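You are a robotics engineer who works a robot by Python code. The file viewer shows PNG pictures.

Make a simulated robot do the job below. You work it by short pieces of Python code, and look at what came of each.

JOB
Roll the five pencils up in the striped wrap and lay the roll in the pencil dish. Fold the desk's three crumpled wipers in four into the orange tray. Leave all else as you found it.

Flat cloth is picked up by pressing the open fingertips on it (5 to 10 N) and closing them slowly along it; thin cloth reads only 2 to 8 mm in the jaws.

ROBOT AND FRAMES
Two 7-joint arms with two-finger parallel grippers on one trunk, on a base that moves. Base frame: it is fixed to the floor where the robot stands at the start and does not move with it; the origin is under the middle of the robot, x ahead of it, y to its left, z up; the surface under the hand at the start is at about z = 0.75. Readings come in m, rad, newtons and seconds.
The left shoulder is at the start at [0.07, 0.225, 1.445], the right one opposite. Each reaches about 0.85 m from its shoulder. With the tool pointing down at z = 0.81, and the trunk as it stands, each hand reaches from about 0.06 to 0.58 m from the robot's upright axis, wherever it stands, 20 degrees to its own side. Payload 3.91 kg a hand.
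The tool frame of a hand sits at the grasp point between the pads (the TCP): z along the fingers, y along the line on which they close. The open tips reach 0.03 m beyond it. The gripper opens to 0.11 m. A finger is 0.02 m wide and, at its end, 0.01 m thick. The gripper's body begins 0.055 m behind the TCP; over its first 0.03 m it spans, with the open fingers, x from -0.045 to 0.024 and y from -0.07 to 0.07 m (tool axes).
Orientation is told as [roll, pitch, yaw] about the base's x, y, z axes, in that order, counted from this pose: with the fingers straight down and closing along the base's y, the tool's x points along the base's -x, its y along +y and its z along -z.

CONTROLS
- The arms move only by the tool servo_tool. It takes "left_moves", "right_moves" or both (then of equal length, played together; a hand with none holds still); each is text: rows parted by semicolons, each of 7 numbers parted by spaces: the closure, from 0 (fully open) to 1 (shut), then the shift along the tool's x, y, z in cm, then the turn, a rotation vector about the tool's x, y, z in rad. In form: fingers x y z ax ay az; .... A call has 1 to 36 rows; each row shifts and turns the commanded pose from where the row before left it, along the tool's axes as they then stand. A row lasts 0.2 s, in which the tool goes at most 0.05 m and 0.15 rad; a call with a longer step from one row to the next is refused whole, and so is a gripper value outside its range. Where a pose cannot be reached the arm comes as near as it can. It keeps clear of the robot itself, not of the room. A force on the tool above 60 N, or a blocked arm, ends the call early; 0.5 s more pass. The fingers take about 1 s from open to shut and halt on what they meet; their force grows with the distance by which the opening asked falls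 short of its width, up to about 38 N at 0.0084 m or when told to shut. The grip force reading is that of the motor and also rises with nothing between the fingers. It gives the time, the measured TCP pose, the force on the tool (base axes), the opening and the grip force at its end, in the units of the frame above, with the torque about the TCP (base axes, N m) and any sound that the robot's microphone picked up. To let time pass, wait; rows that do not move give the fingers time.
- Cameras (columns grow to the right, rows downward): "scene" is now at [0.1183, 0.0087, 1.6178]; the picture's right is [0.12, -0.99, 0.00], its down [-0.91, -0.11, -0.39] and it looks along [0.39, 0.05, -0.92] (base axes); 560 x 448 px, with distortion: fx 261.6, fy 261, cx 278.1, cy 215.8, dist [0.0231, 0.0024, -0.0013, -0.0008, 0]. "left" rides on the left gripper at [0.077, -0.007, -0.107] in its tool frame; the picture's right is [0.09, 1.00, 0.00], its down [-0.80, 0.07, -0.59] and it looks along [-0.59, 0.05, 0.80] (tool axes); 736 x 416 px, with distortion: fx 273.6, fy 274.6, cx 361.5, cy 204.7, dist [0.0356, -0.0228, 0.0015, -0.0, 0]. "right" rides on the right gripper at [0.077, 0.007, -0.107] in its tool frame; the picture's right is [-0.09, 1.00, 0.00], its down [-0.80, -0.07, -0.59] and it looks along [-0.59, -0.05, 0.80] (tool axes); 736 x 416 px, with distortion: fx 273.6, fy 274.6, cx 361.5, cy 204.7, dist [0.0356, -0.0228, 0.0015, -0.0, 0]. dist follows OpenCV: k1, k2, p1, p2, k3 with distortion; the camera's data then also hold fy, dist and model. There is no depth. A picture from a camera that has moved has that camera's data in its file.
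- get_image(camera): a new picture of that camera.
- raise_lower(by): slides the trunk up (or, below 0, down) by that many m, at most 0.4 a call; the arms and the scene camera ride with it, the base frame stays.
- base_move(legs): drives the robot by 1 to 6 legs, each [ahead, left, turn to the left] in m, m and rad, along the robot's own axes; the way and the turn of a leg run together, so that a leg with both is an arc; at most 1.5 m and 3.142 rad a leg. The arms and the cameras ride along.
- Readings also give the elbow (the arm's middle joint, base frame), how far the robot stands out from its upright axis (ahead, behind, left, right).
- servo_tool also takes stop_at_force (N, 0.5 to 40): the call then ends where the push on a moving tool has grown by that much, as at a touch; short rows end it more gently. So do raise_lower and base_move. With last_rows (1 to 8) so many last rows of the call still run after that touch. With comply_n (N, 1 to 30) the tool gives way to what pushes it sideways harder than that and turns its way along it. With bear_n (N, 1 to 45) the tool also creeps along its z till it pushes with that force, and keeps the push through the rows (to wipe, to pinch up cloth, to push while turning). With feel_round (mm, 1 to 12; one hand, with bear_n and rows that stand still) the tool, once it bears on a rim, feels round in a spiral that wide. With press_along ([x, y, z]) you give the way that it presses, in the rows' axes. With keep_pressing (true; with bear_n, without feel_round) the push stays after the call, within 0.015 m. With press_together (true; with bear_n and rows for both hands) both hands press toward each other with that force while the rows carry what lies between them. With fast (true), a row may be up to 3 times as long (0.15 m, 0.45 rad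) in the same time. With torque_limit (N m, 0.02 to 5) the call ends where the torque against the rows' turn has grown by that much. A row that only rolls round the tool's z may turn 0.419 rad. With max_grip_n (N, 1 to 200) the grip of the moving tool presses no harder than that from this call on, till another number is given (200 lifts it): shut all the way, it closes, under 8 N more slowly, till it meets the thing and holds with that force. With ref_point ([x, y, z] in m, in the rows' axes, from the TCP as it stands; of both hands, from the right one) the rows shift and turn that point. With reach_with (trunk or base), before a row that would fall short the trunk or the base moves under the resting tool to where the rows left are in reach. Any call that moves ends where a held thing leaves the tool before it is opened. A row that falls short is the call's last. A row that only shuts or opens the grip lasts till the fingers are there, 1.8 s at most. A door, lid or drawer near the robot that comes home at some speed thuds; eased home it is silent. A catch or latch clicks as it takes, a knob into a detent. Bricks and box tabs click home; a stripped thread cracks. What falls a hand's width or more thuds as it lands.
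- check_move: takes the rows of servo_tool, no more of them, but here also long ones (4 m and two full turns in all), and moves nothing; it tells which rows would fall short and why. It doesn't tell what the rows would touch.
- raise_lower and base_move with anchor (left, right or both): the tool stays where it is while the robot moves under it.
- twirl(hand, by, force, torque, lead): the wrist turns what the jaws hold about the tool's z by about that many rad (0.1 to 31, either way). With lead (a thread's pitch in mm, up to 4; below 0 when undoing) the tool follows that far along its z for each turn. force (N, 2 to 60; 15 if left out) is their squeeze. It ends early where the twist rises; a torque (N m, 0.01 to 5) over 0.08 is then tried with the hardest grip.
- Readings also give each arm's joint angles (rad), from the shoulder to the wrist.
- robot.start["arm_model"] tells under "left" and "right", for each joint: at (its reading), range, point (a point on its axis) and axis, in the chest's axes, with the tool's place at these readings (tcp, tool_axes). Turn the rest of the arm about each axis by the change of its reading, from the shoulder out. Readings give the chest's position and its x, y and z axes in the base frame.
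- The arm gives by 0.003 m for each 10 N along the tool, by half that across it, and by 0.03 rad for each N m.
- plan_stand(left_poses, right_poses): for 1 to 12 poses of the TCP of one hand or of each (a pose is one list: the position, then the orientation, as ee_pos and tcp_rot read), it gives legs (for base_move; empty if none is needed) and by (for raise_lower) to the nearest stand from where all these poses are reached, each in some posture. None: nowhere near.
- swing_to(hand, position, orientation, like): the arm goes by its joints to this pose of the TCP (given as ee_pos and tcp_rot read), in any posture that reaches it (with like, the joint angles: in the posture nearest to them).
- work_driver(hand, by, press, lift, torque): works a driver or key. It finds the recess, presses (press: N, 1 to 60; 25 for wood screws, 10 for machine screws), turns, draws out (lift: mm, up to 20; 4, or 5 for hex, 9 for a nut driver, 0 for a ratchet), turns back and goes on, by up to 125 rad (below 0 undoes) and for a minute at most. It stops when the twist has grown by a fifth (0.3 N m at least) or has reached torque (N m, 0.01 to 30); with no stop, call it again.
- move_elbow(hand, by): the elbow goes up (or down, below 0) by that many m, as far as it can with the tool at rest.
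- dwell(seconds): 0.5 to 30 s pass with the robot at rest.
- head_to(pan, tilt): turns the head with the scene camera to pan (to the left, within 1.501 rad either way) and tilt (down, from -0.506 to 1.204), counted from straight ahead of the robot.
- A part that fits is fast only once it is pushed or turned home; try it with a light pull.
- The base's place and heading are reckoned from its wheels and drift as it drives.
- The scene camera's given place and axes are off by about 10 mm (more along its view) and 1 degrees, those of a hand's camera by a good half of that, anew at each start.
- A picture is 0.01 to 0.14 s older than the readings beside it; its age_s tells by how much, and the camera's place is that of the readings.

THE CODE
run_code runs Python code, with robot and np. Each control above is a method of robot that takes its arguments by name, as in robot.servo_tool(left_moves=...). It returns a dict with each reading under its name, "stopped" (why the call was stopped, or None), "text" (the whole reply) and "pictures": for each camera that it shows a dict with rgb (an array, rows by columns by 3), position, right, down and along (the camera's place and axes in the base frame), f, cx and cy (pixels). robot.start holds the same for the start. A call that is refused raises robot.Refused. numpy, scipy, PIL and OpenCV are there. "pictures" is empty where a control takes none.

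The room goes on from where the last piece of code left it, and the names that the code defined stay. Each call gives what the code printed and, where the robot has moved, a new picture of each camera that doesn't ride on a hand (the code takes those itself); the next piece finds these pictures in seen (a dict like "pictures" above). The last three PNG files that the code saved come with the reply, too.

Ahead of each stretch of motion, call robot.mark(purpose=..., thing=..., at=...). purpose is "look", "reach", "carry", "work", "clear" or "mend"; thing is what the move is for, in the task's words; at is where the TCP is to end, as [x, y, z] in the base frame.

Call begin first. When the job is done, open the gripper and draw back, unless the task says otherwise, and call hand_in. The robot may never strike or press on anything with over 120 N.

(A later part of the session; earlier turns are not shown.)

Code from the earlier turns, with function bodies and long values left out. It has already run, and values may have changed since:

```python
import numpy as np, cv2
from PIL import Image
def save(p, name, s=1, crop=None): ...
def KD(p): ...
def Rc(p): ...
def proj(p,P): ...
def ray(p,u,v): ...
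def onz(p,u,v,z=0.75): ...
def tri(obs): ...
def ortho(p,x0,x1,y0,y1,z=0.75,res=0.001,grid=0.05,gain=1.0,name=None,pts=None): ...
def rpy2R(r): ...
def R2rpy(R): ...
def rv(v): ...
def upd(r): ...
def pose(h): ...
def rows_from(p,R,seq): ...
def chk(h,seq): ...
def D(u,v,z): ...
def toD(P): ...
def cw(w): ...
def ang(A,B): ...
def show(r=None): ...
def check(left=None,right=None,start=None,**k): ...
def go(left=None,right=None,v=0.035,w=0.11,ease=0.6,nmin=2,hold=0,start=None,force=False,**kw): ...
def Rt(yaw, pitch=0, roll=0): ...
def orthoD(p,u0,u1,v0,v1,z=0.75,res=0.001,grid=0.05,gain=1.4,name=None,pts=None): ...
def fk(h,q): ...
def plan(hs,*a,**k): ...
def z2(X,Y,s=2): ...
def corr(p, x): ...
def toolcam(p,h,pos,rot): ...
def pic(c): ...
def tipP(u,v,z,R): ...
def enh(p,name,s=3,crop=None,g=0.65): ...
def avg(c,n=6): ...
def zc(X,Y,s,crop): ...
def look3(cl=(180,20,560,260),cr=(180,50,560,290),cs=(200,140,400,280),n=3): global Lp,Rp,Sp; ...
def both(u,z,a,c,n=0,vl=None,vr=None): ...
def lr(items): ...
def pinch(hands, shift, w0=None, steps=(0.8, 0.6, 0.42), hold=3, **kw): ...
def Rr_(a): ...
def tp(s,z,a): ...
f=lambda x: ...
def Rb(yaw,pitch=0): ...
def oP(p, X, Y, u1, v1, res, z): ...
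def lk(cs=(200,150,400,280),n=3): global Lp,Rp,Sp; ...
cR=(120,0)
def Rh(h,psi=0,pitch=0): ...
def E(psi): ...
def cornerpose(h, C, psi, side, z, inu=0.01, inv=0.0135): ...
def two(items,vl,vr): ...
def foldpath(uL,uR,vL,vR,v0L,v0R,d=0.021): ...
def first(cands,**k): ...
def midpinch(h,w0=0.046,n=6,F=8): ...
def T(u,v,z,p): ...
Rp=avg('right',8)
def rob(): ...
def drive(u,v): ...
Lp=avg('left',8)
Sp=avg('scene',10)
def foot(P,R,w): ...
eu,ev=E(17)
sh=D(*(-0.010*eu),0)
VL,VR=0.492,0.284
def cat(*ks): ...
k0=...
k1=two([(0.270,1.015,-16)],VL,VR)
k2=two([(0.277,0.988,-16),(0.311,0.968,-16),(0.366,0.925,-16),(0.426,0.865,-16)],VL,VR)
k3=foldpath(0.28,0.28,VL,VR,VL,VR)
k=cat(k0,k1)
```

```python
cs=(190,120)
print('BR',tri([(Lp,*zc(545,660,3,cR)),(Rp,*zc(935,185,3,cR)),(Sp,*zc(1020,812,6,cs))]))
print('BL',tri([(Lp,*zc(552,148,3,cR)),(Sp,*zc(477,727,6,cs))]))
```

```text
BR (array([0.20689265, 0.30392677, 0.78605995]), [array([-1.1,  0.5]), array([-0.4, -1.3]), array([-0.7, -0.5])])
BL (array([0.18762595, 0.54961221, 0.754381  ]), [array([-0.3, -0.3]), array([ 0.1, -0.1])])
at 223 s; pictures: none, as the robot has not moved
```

```python
VL,VR=0.495,0.281
k2=two([(0.279,0.988,-16),(0.313,0.968,-16),(0.367,0.925,-16),(0.426,0.865,-16)],VL,VR)
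robot.mark(purpose='work',thing='yellow wiper',at=[float(x) for x in k2['right'][-1][0]])
go(**k2,v=0.018)
lk(cs=(190,120,400,280))
```

```text
t 226.4 L uvz [0.4183 0.4935 0.8946] rpy [ 0.28 -0.   -1.43] F [-1.4, 0.3, 1.2] w 0.0020 g 5.5 | R uvz [0.417  0.281  0.8941] rpy [-0.28  0.    1.72] F [0.1, -1.4, 1.4] w 0.0030 g 4.1
  >> ["left joints allow a turn about the tool's z of: [4.538, -2.269]", "right joints allow a turn about the tool's z of: [2.269, -4.189]", 'stops so far: 1']
at 226 s; pictures: scene, l.png, r.png, s.png
```

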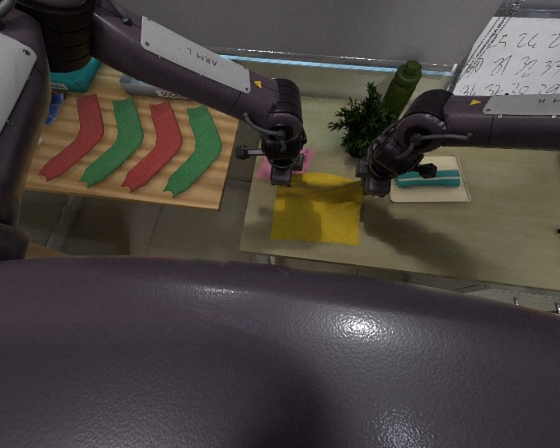

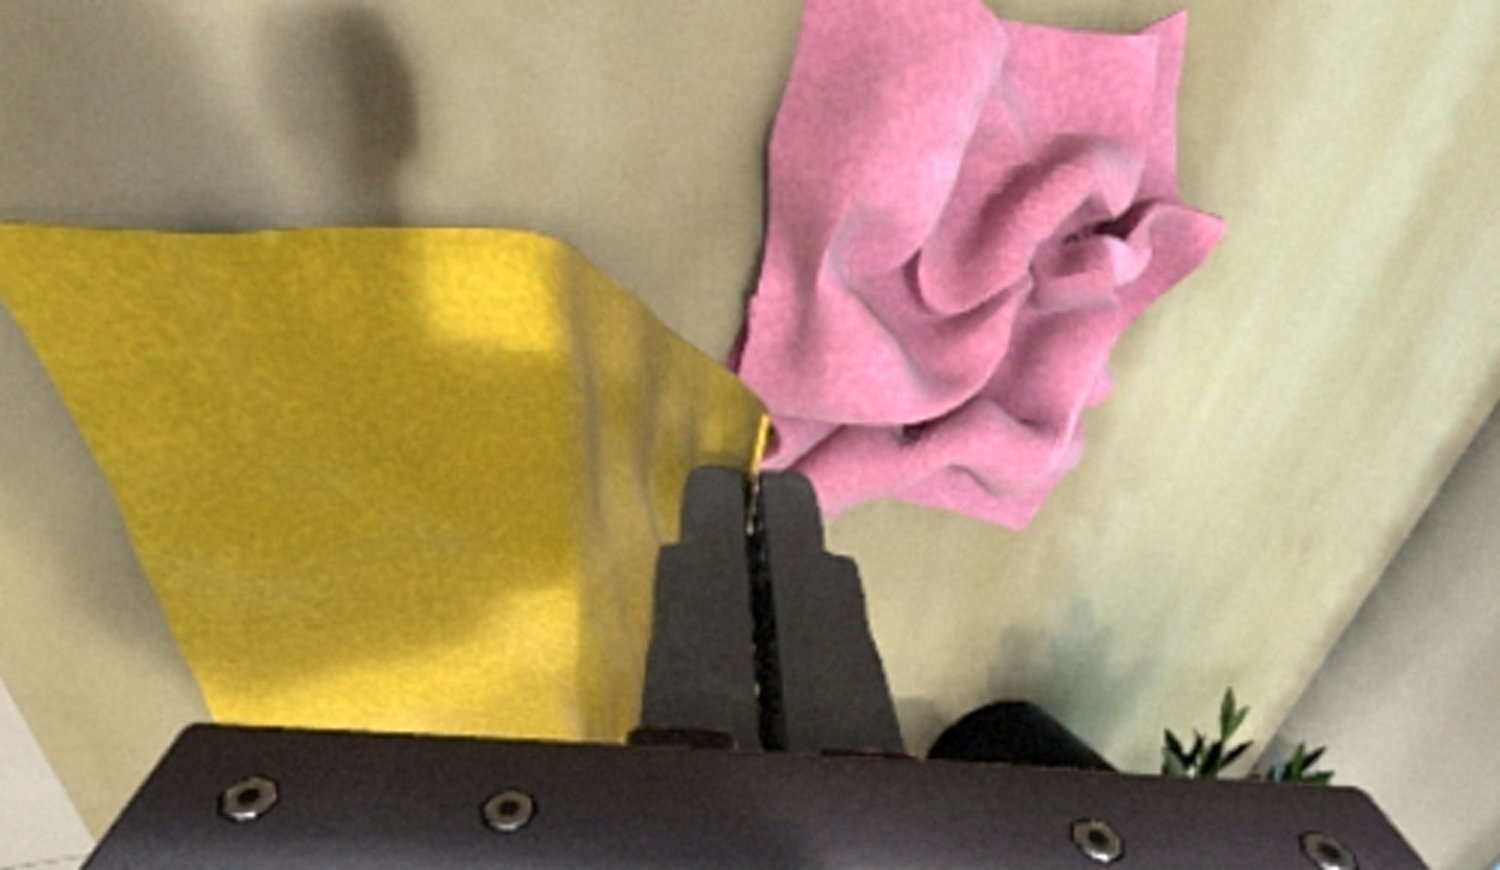

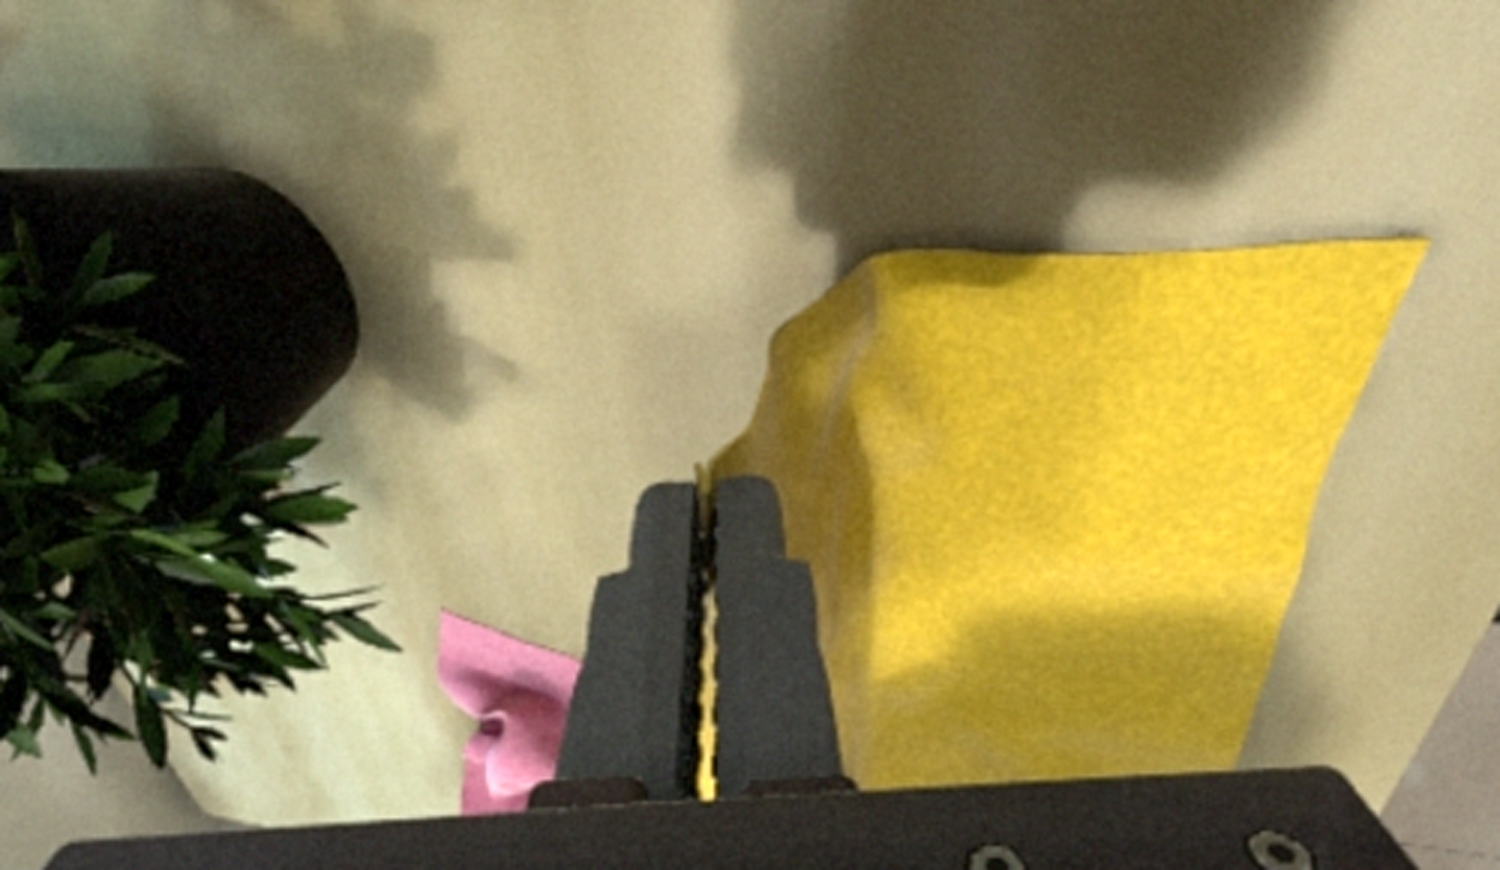

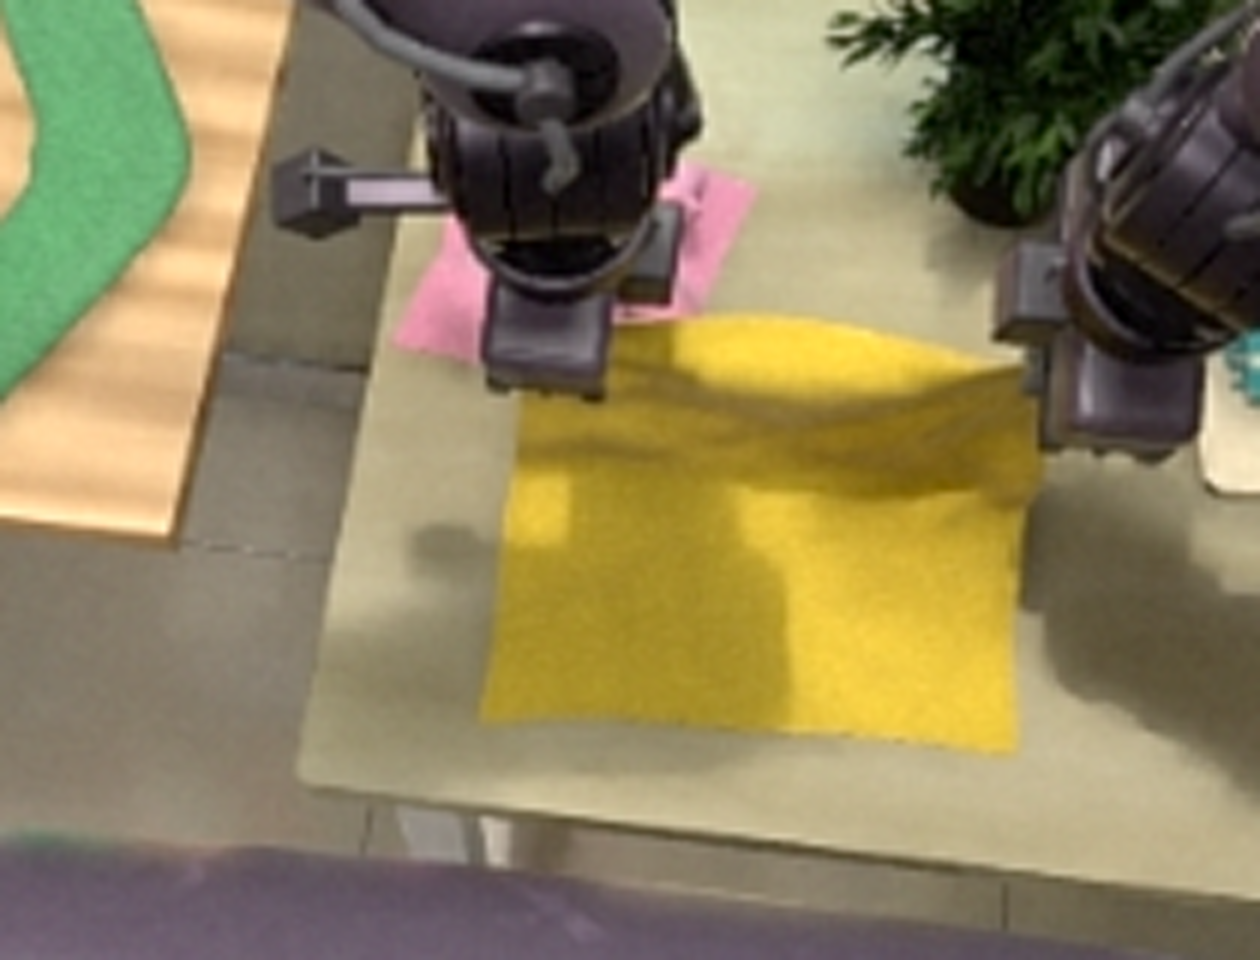

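```python
BR=toD(onz(Rp,*zc(1430,239,3,cR),0.7515)); print('BR',BR,toD(onz(Sp,*zc(1016,755,6,cs),0.7515)))
print('BL scene',toD(onz(Sp,*zc(481,722,6,cs),0.7515)))
a=orthoD(Lp,0.24,0.46,0.22,0.58,z=0.7515,res=0.0004,grid=0.02,gain=1.3)
b=orthoD(Rp,0.24,0.46,0.22,0.58,z=0.7515,res=0.0004,grid=0.02,gain=1.3)
Image.fromarray(np.vstack([a,b])).save('o.png')
```

```text
BR [0.2853 0.2613 0.7515] [0.2864 0.2608 0.7515]
BL scene [0.2712 0.5142 0.7515]
at 226 s; pictures: o.png
```

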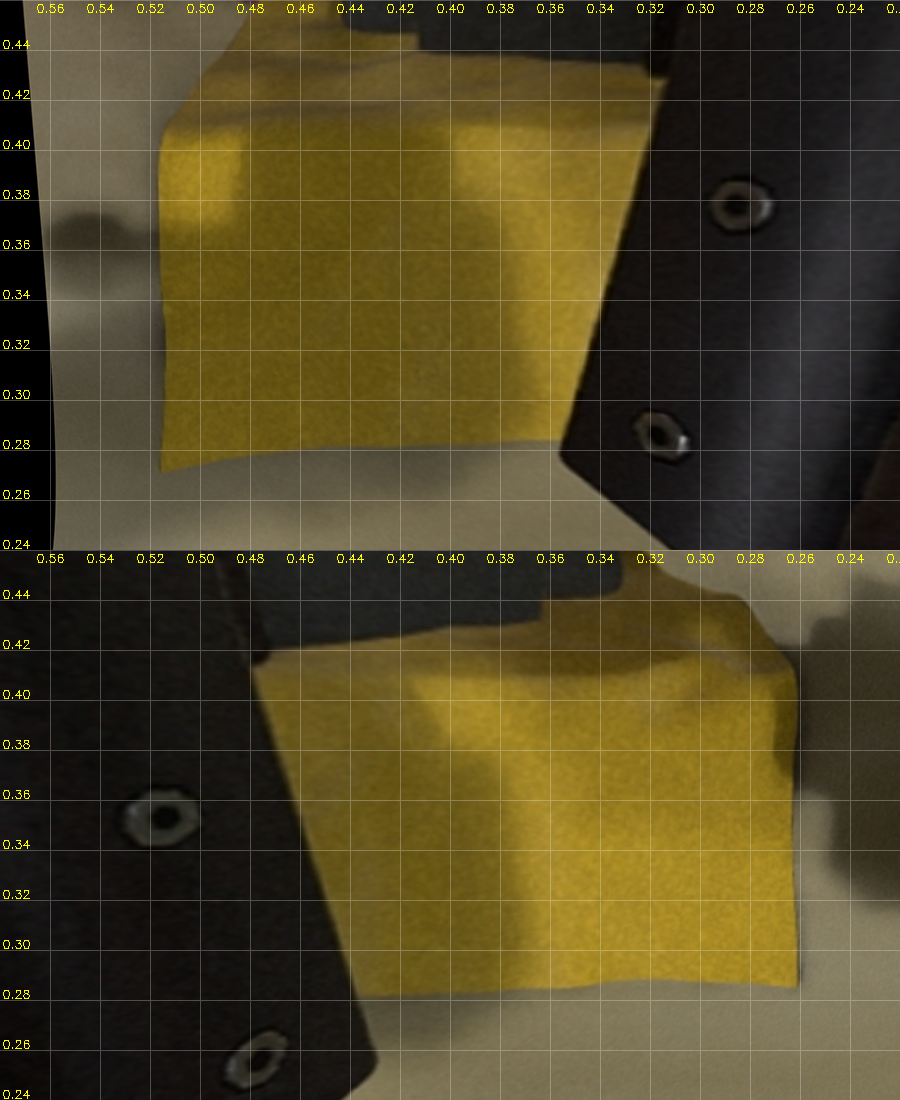

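```python
k=foldpath(0.269,0.284,0.4935,0.2755,VL,VR)
print(check(**k,v=0.016))
robot.mark(purpose='work',thing='yellow wiper',at=[float(x) for x in k['right'][-1][0]])
go(**k,v=0.016)
lk(cs=(190,120,400,280))
```

```text
[13 rows] every row is in reach
t 229.7 L uvz [0.268  0.493  0.7883] rpy [ 0.79  0.   -1.42] F [0.9, -2.2, 1.3] w 0.0020 g 5.8 | R uvz [0.2842 0.2758 0.789 ] rpy [-0.79  0.    1.72] F [2.0, -0.6, 2.3] w 0.0026 g 4.7
  >> ["left joints allow a turn about the tool's z of: [5.061, -4.712]", "right joints allow a turn about the tool's z of: [4.712, -2.967]", 'stops so far: 1']
at 230 s; pictures: scene, l.png, r.png, s.png
```

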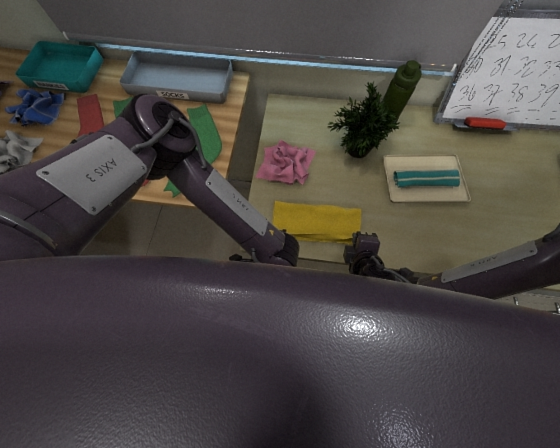

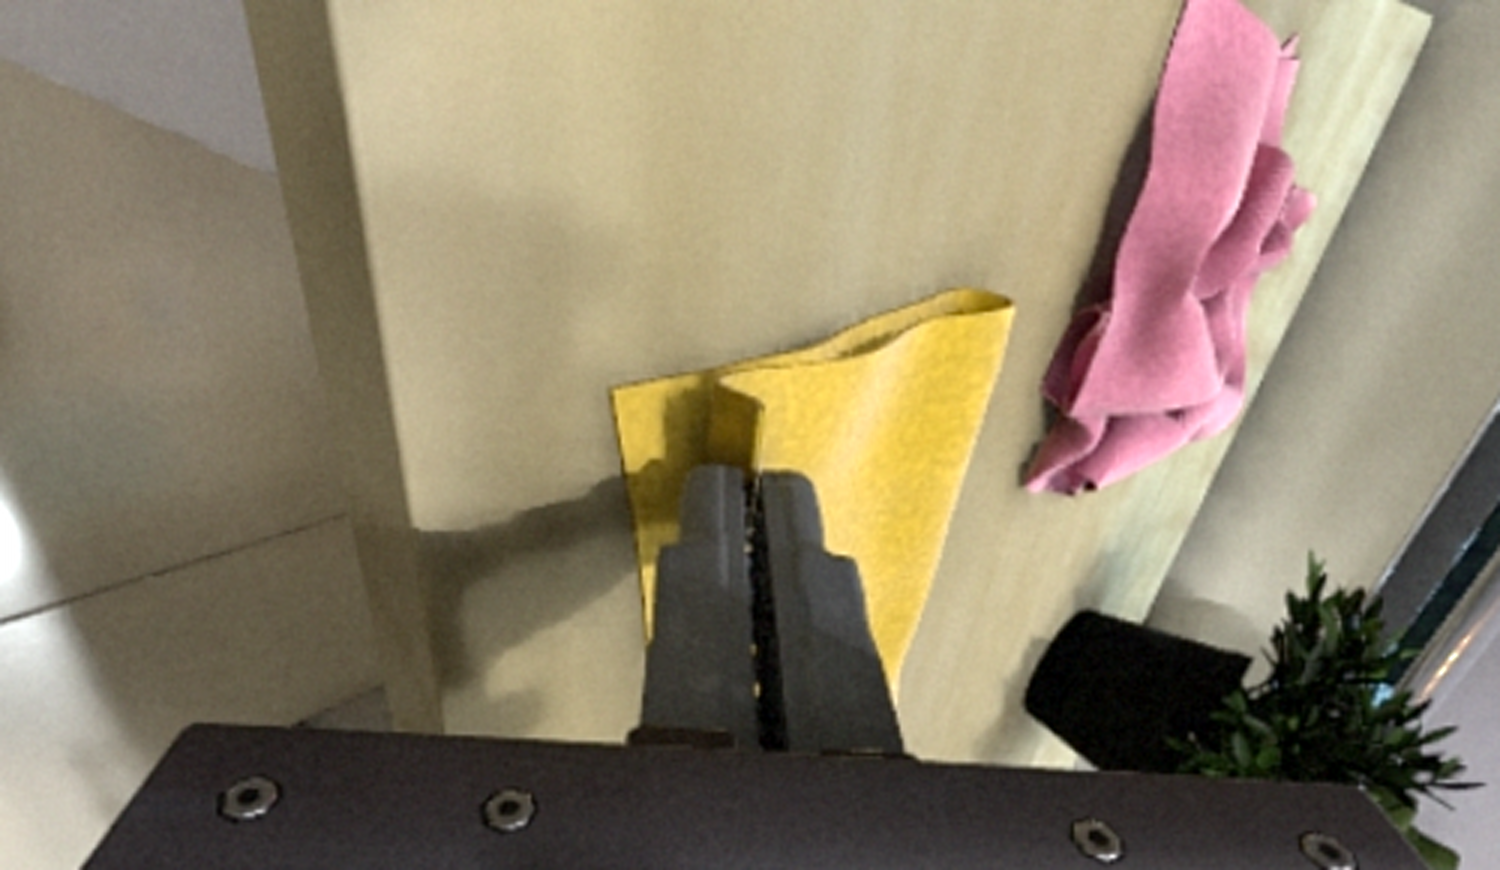

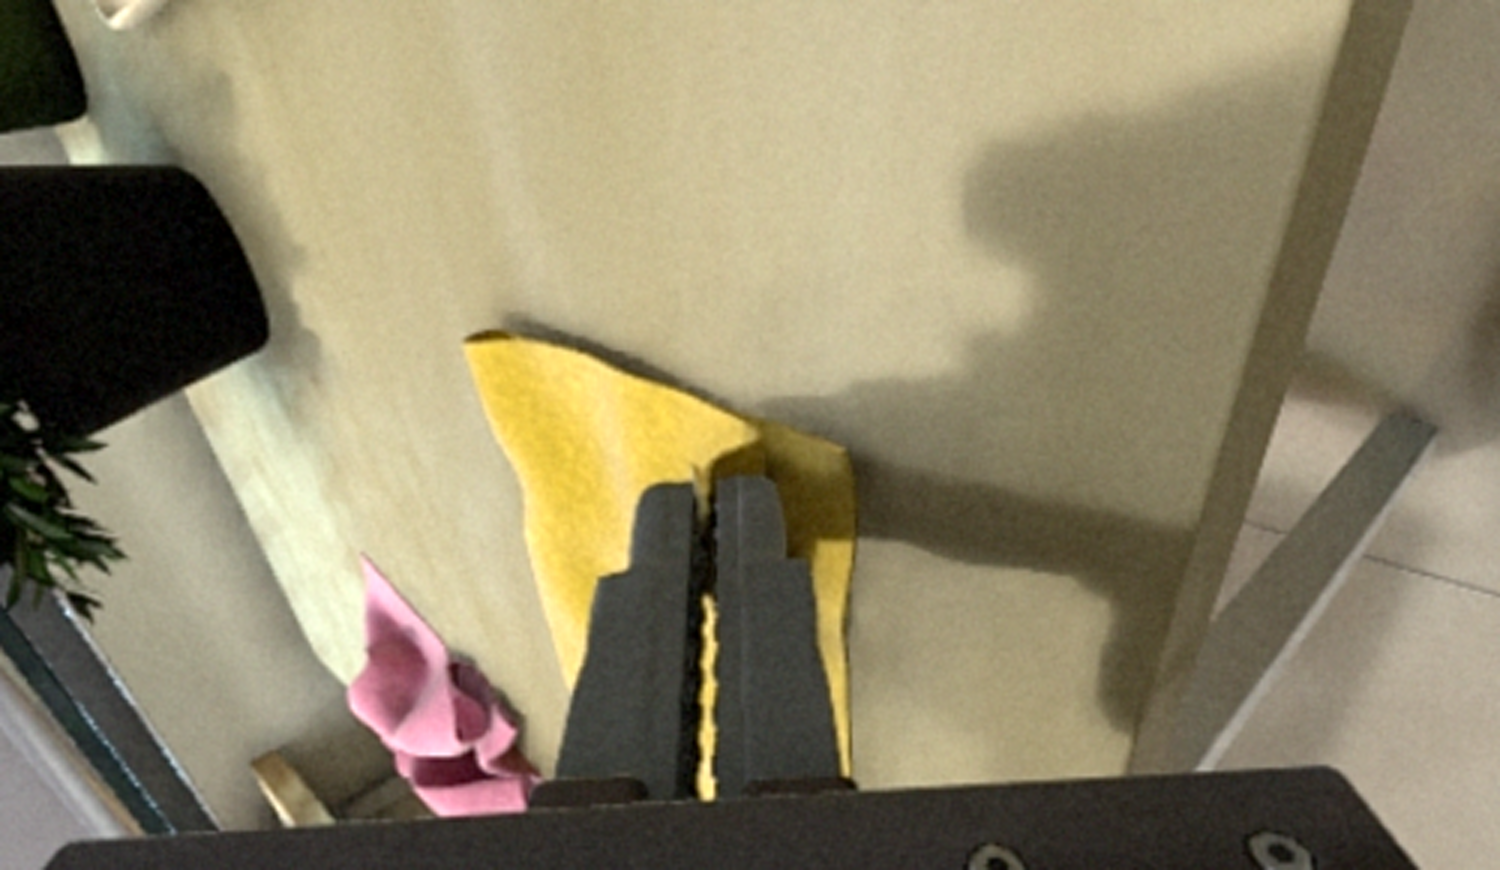

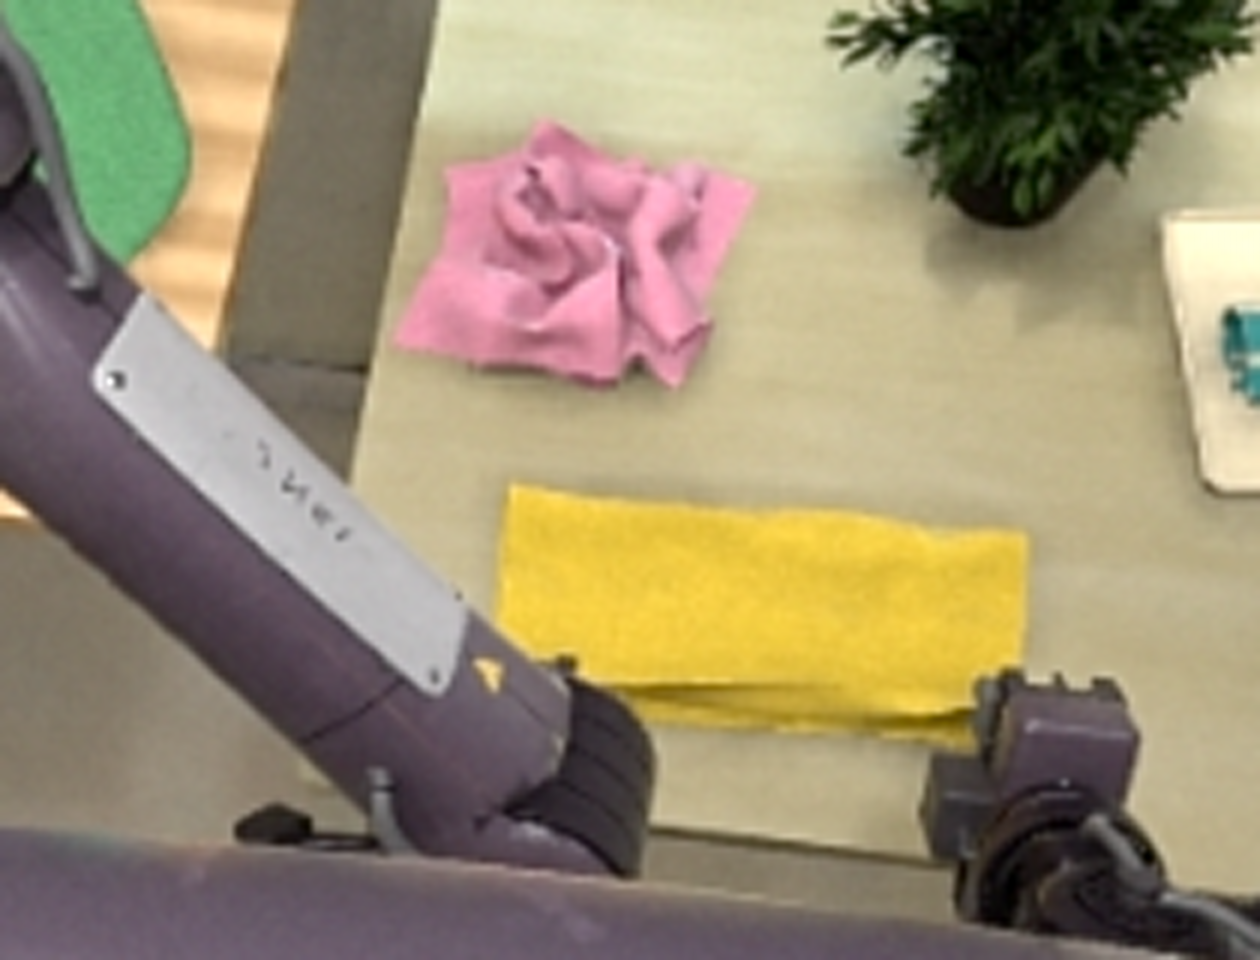

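```python
pl,Rl=pose('left'); pr,Rr=pose('right'); o=cw(0.018)
bk=D(-0.024,0,0.005)
def rel(ul=0.30,vl=0.58,zl=0.905):
    return dict(left=[(pl,Rl,o,3),(pl+bk,Rl,None,3),(D(0.262,0.52,0.84),Rh('left',0,-25),None),(D(ul,vl,zl),Rh('left',0,-8),cw(0.03))],
       right=[(pr,Rr,o,3),(pr+bk,Rr,None,3),(D(0.285,0.29,0.835),Rh('right',-10,-22),None),(D(0.342,0.386,0.845),Rt(0),cw(0.046))])
c=rel()
c2=cat(c,dict(left=[(None,None,None)],right=[(D(0.342,0.388,0.7805),Rt(0),None)]))
print(check(**c,v=0.03)); print(check(**c2,v=0.03))
```

```text
[24 rows] every row is in reach
[26 rows] every row is in reach
at 230 s; pictures: scene
```

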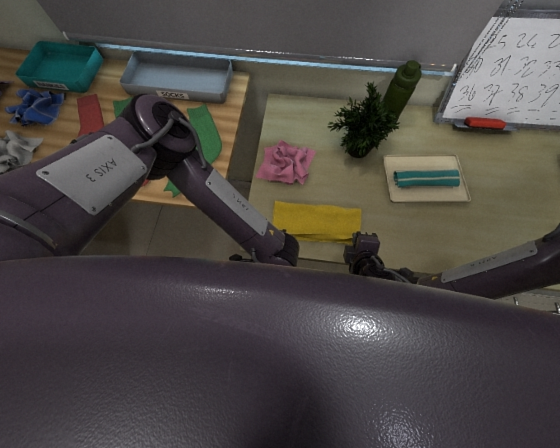

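```python
k1=dict(left=c['left'][:2],right=c['right'][:2])
robot.mark(purpose='clear',thing='yellow wiper',at=[float(x) for x in pr+bk])
go(**k1,v=0.012)
robot.mark(purpose='reach',thing='yellow wiper',at=[float(x) for x in D(0.342,0.386,0.845)])
go(left=c['left'][2:],right=c['right'][2:],v=0.03,w=0.13)
lk(cs=(190,120,400,280))
orthoD(Rp,0.24,0.46,0.22,0.56,z=0.753,res=0.0003,grid=0.02,gain=1.3,name='o.png');
```

```text
t 232.7 L uvz [0.2441 0.4951 0.7939] rpy [ 0.79  0.   -1.42] F [0.4, 0.4, 0.1] w 0.0178 g 0.1 | R uvz [0.261  0.2768 0.7938] rpy [-0.78 -0.    1.72] F [-0.1, -2.4, 1.7] w 0.0178 g 0.0
  >> ["left joints allow a turn about the tool's z of: [5.236, -4.712]", "right joints allow a turn about the tool's z of: [4.712, -2.793]", 'stops so far: 1']
t 237.5 L uvz [0.2994 0.5808 0.9048] rpy [ 0.14 -0.01 -1.42] F [-0.7, -1.2, 1.0] w 0.0297 g 0.0 | R uvz [0.3414 0.3859 0.8448] rpy [ 0.   -0.    0.15] F [0.8, -1.3, 1.9] w 0.0469 g 0.0
  >> ["left joints allow a turn about the tool's z of: [4.538, -1.745]", "right joints allow a turn about the tool's z of: [0.349, -6.109]", 'stops so far: 1']
at 237 s; pictures: scene, r.png, s.png, o.png
```

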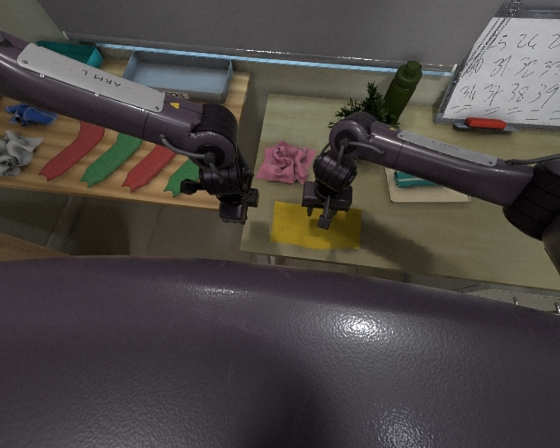

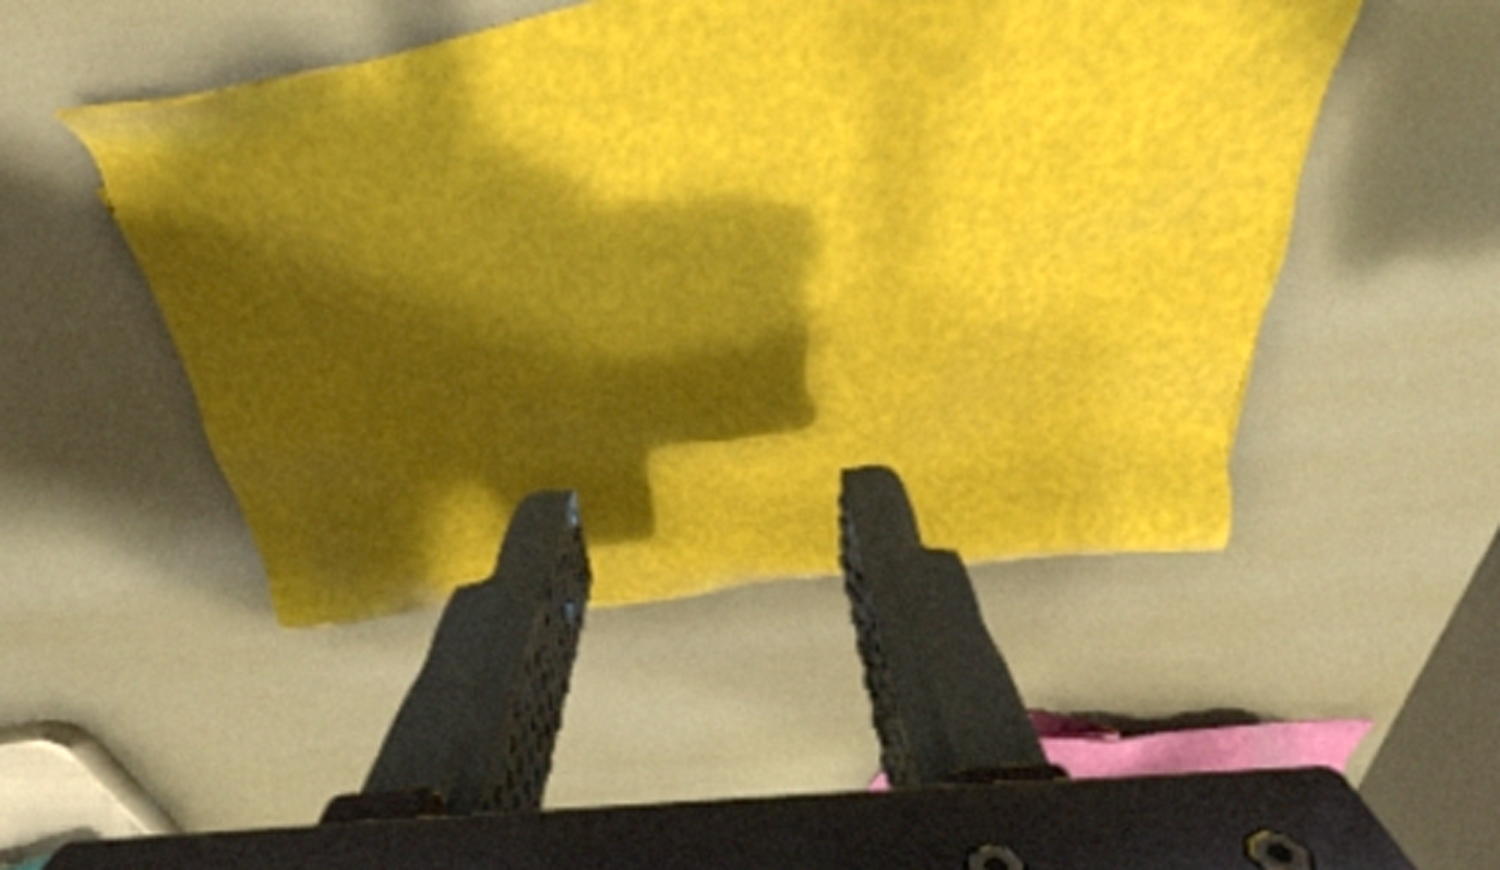

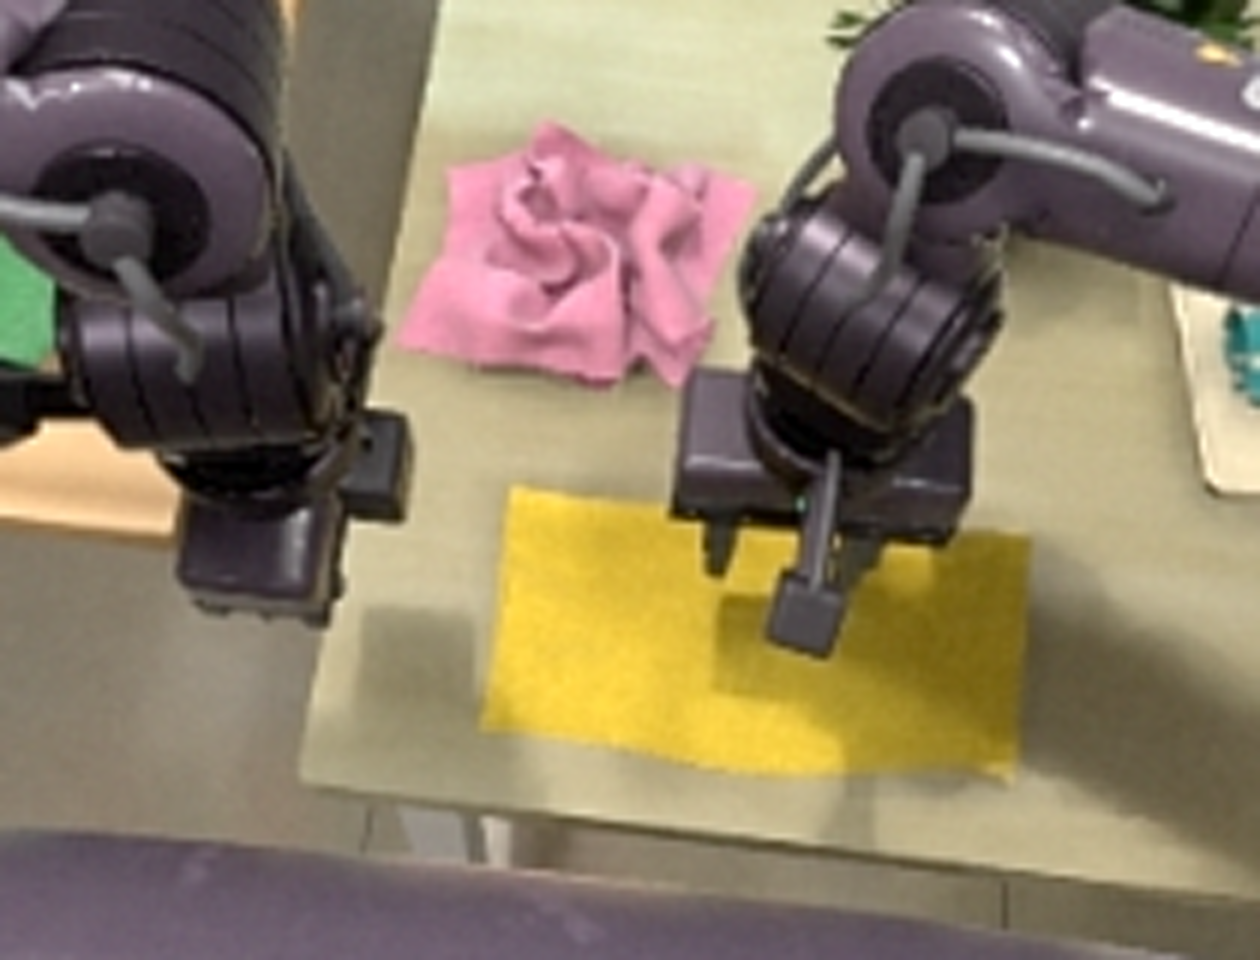

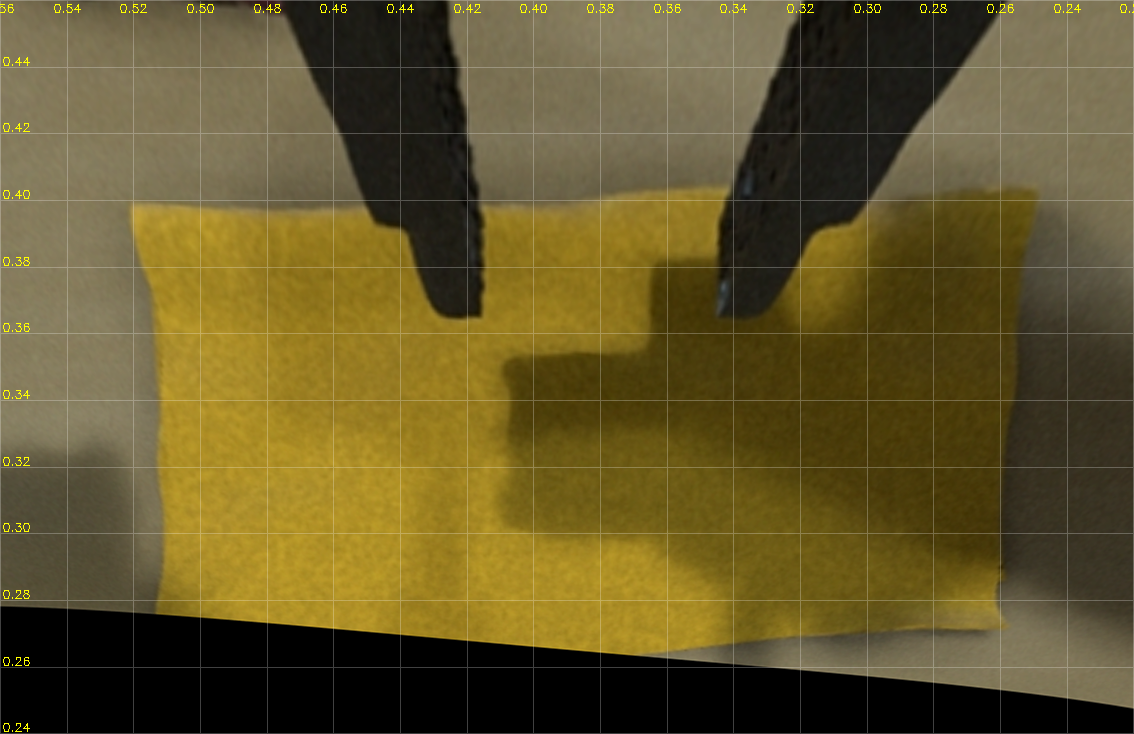

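```python
Pm=D(0.334,0.3865,0.7805)
robot.mark(purpose='reach',thing='yellow wiper',at=[float(x) for x in Pm])
go(right=[(Pm,Rt(0),None)],v=0.012,ease=0.9,hold=1)
robot.mark(purpose='work',thing='yellow wiper',at=[float(x) for x in Pm])
midpinch('right',n=5)
lk(cs=(190,120,400,280))
```

```text
t 239.5 L uvz [0.2994 0.5808 0.9048] rpy [ 0.14 -0.01 -1.42] F [-0.7, -1.1, 1.1] w 0.0297 g 0.0 | R uvz [0.3344 0.3858 0.7816] rpy [-0.    0.    0.15] F [1.2, -0.1, 3.4] w 0.0429 g 0.6
  >> ["right joints allow a turn about the tool's z of: [3.491, -5.934]", 'stops so far: 1']
t 242.9 L uvz [0.2994 0.5811 0.9047] rpy [ 0.14 -0.01 -1.42] F [-0.1, -1.1, 0.8] w 0.0297 g 0.1 | R uvz [0.3342 0.3866 0.7816] rpy [ 0.   -0.    0.15] F [-0.1, 1.1, 8.2] w 0.0033 g 30.7
  >> ["right joints allow a turn about the tool's z of: [3.491, -5.934]", 'stops so far: 1']
at 243 s; pictures: scene, l.png, r.png, s.png
```

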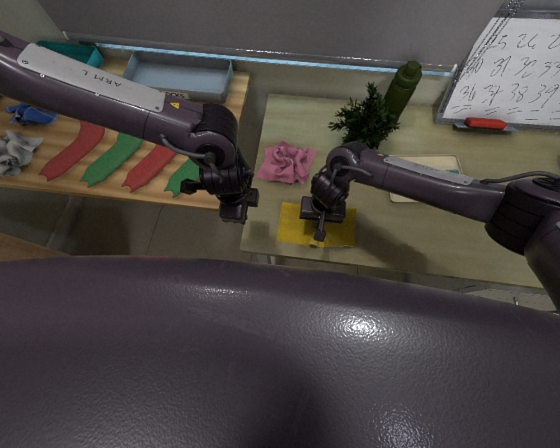

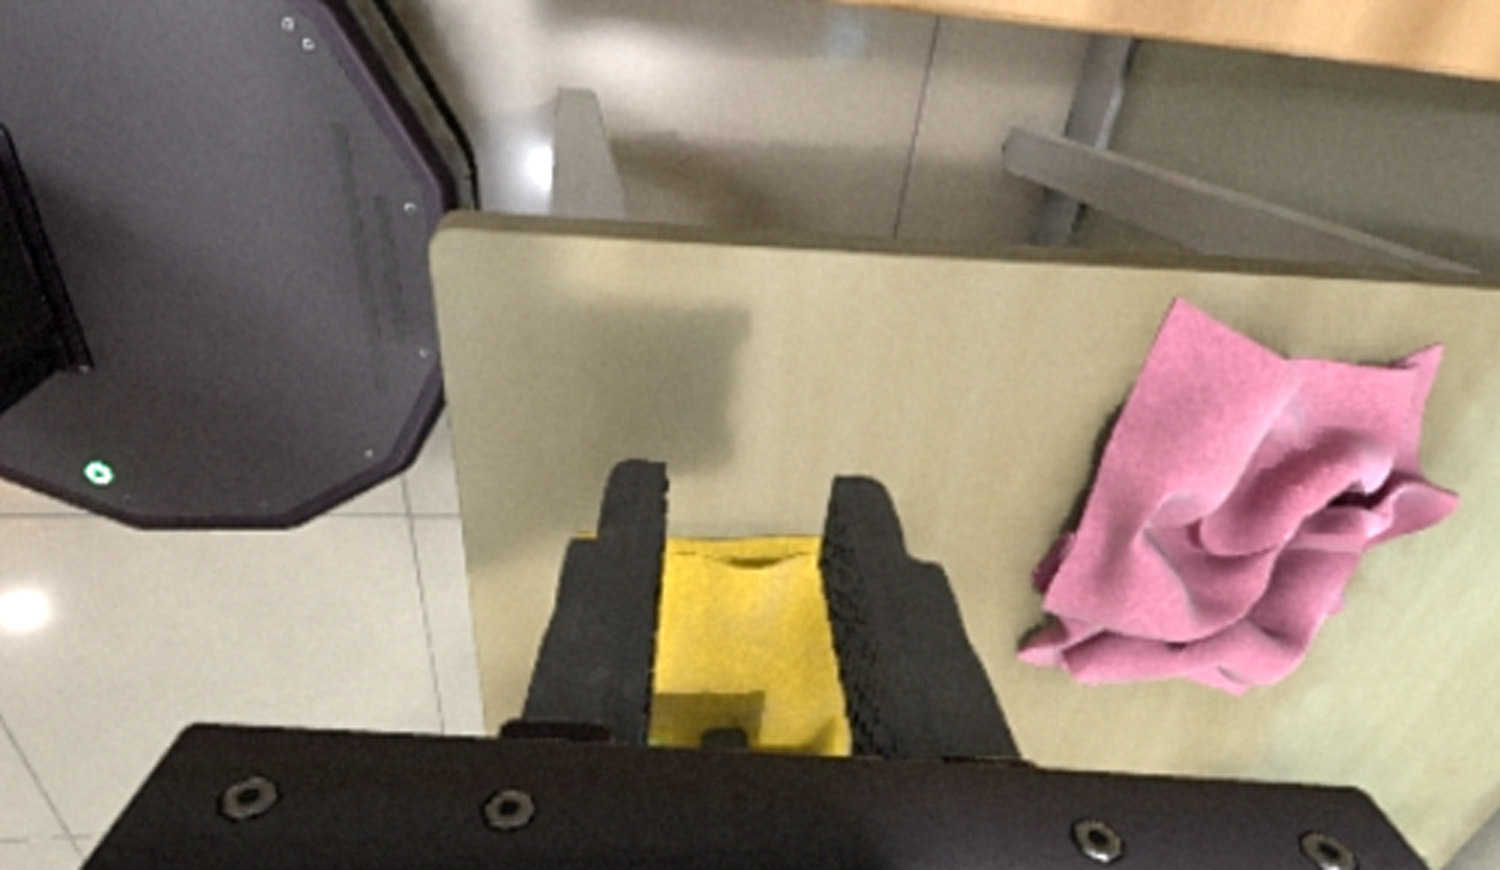

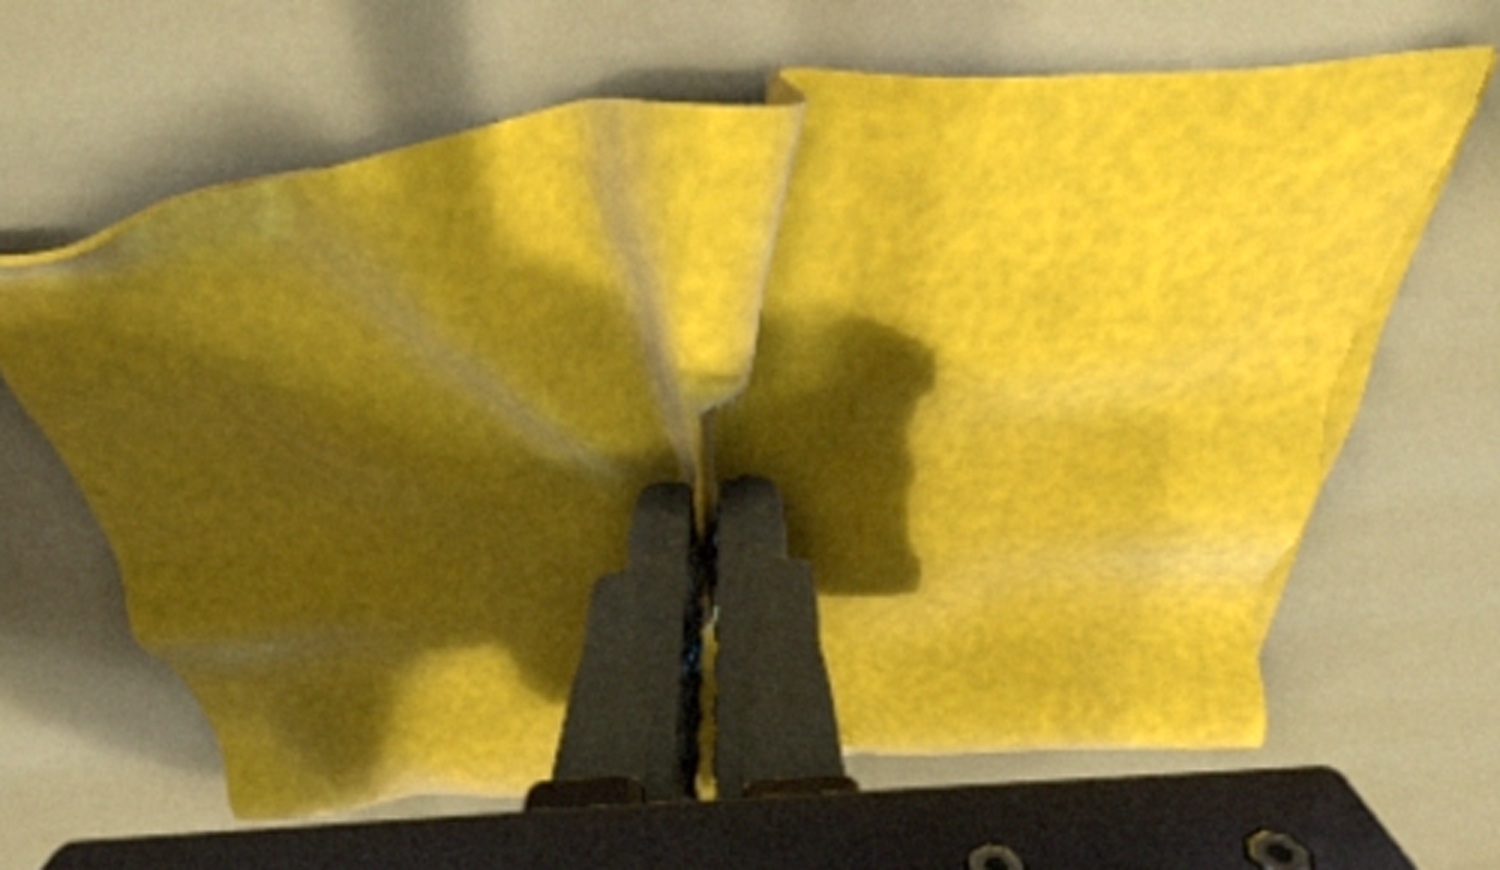

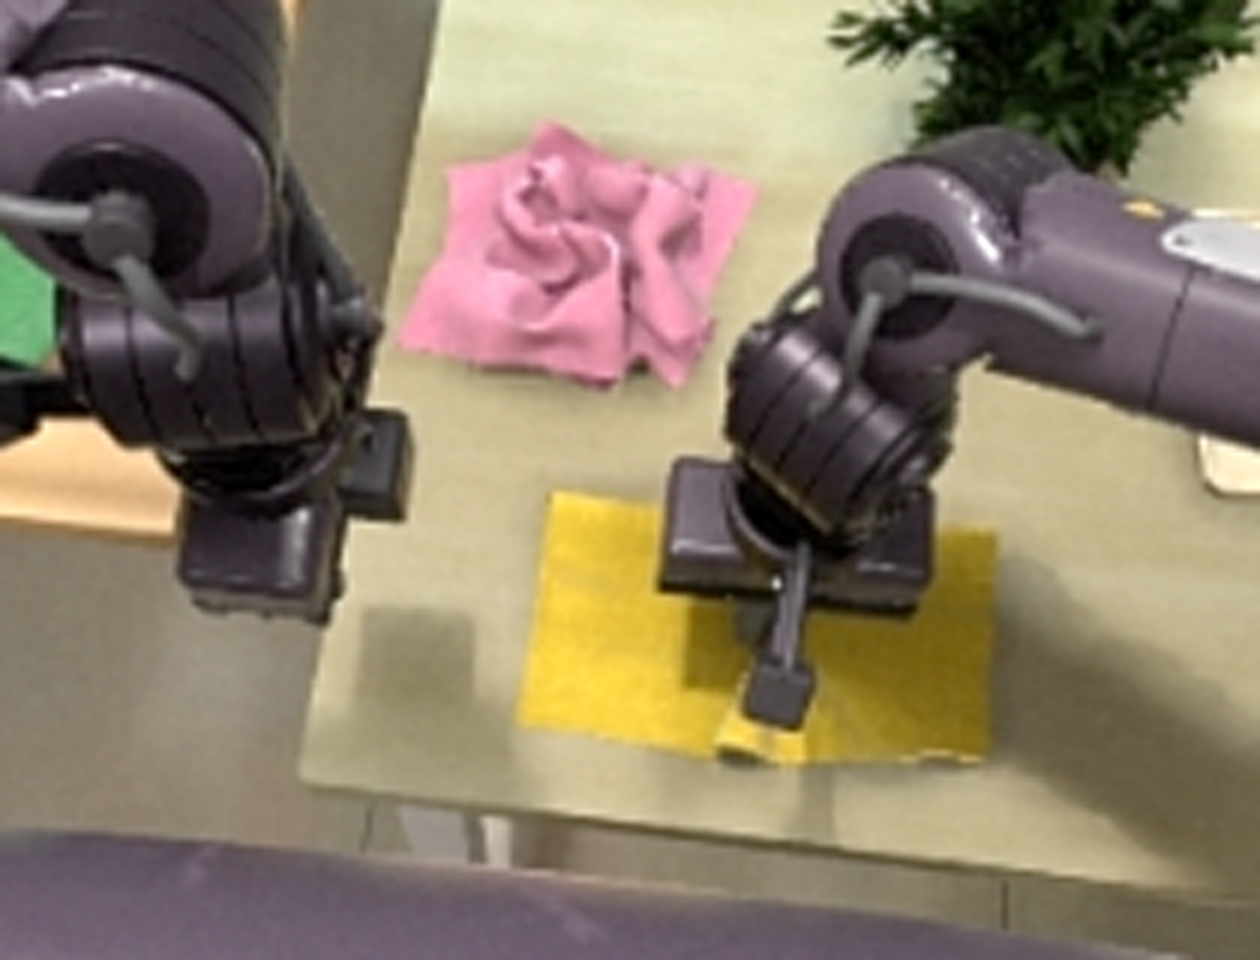

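```python
def W(u,v,z,y,p,c=None,n=0): R=Rt(y,p); return (tipP(u,v,z,R),R,c,n)
bv=rob()[0][1]
cands=[dict(right=[W(0.335,0.3865,0.787,0,0,1.0,4),W(0.349+du,0.382,0.845,3,-12),W(0.398+du,vm,0.895,25,-20),W(0.423+du,bv-0.16,0.925,90,-15)]) for du in(0,0.012) for vm in(0.36,0.34,0.32)]
c=first(cands,v=0.022)
robot.mark(purpose='work',thing='yellow wiper',at=[float(x) for x in c['right'][-1][0]])
go(**c,v=0.022)
lk(cs=(190,120,400,280))
```

```text
candidate 0 [21 rows] every row is in reach
t 247.4 L uvz [0.2995 0.5804 0.9049] rpy [ 0.14 -0.   -1.42] F [-0.8, -0.6, 1.5] w 0.0297 g 0.0 | R uvz [0.4156 0.2915 0.9513] rpy [-0.26  0.    1.72] F [1.7, -0.3, -0.9] w 0.0033 g 30.1
  >> ["right joints allow a turn about the tool's z of: [2.094, -4.363]", 'stops so far: 1']
at 248 s; pictures: scene, l.png, r.png, s.png
```

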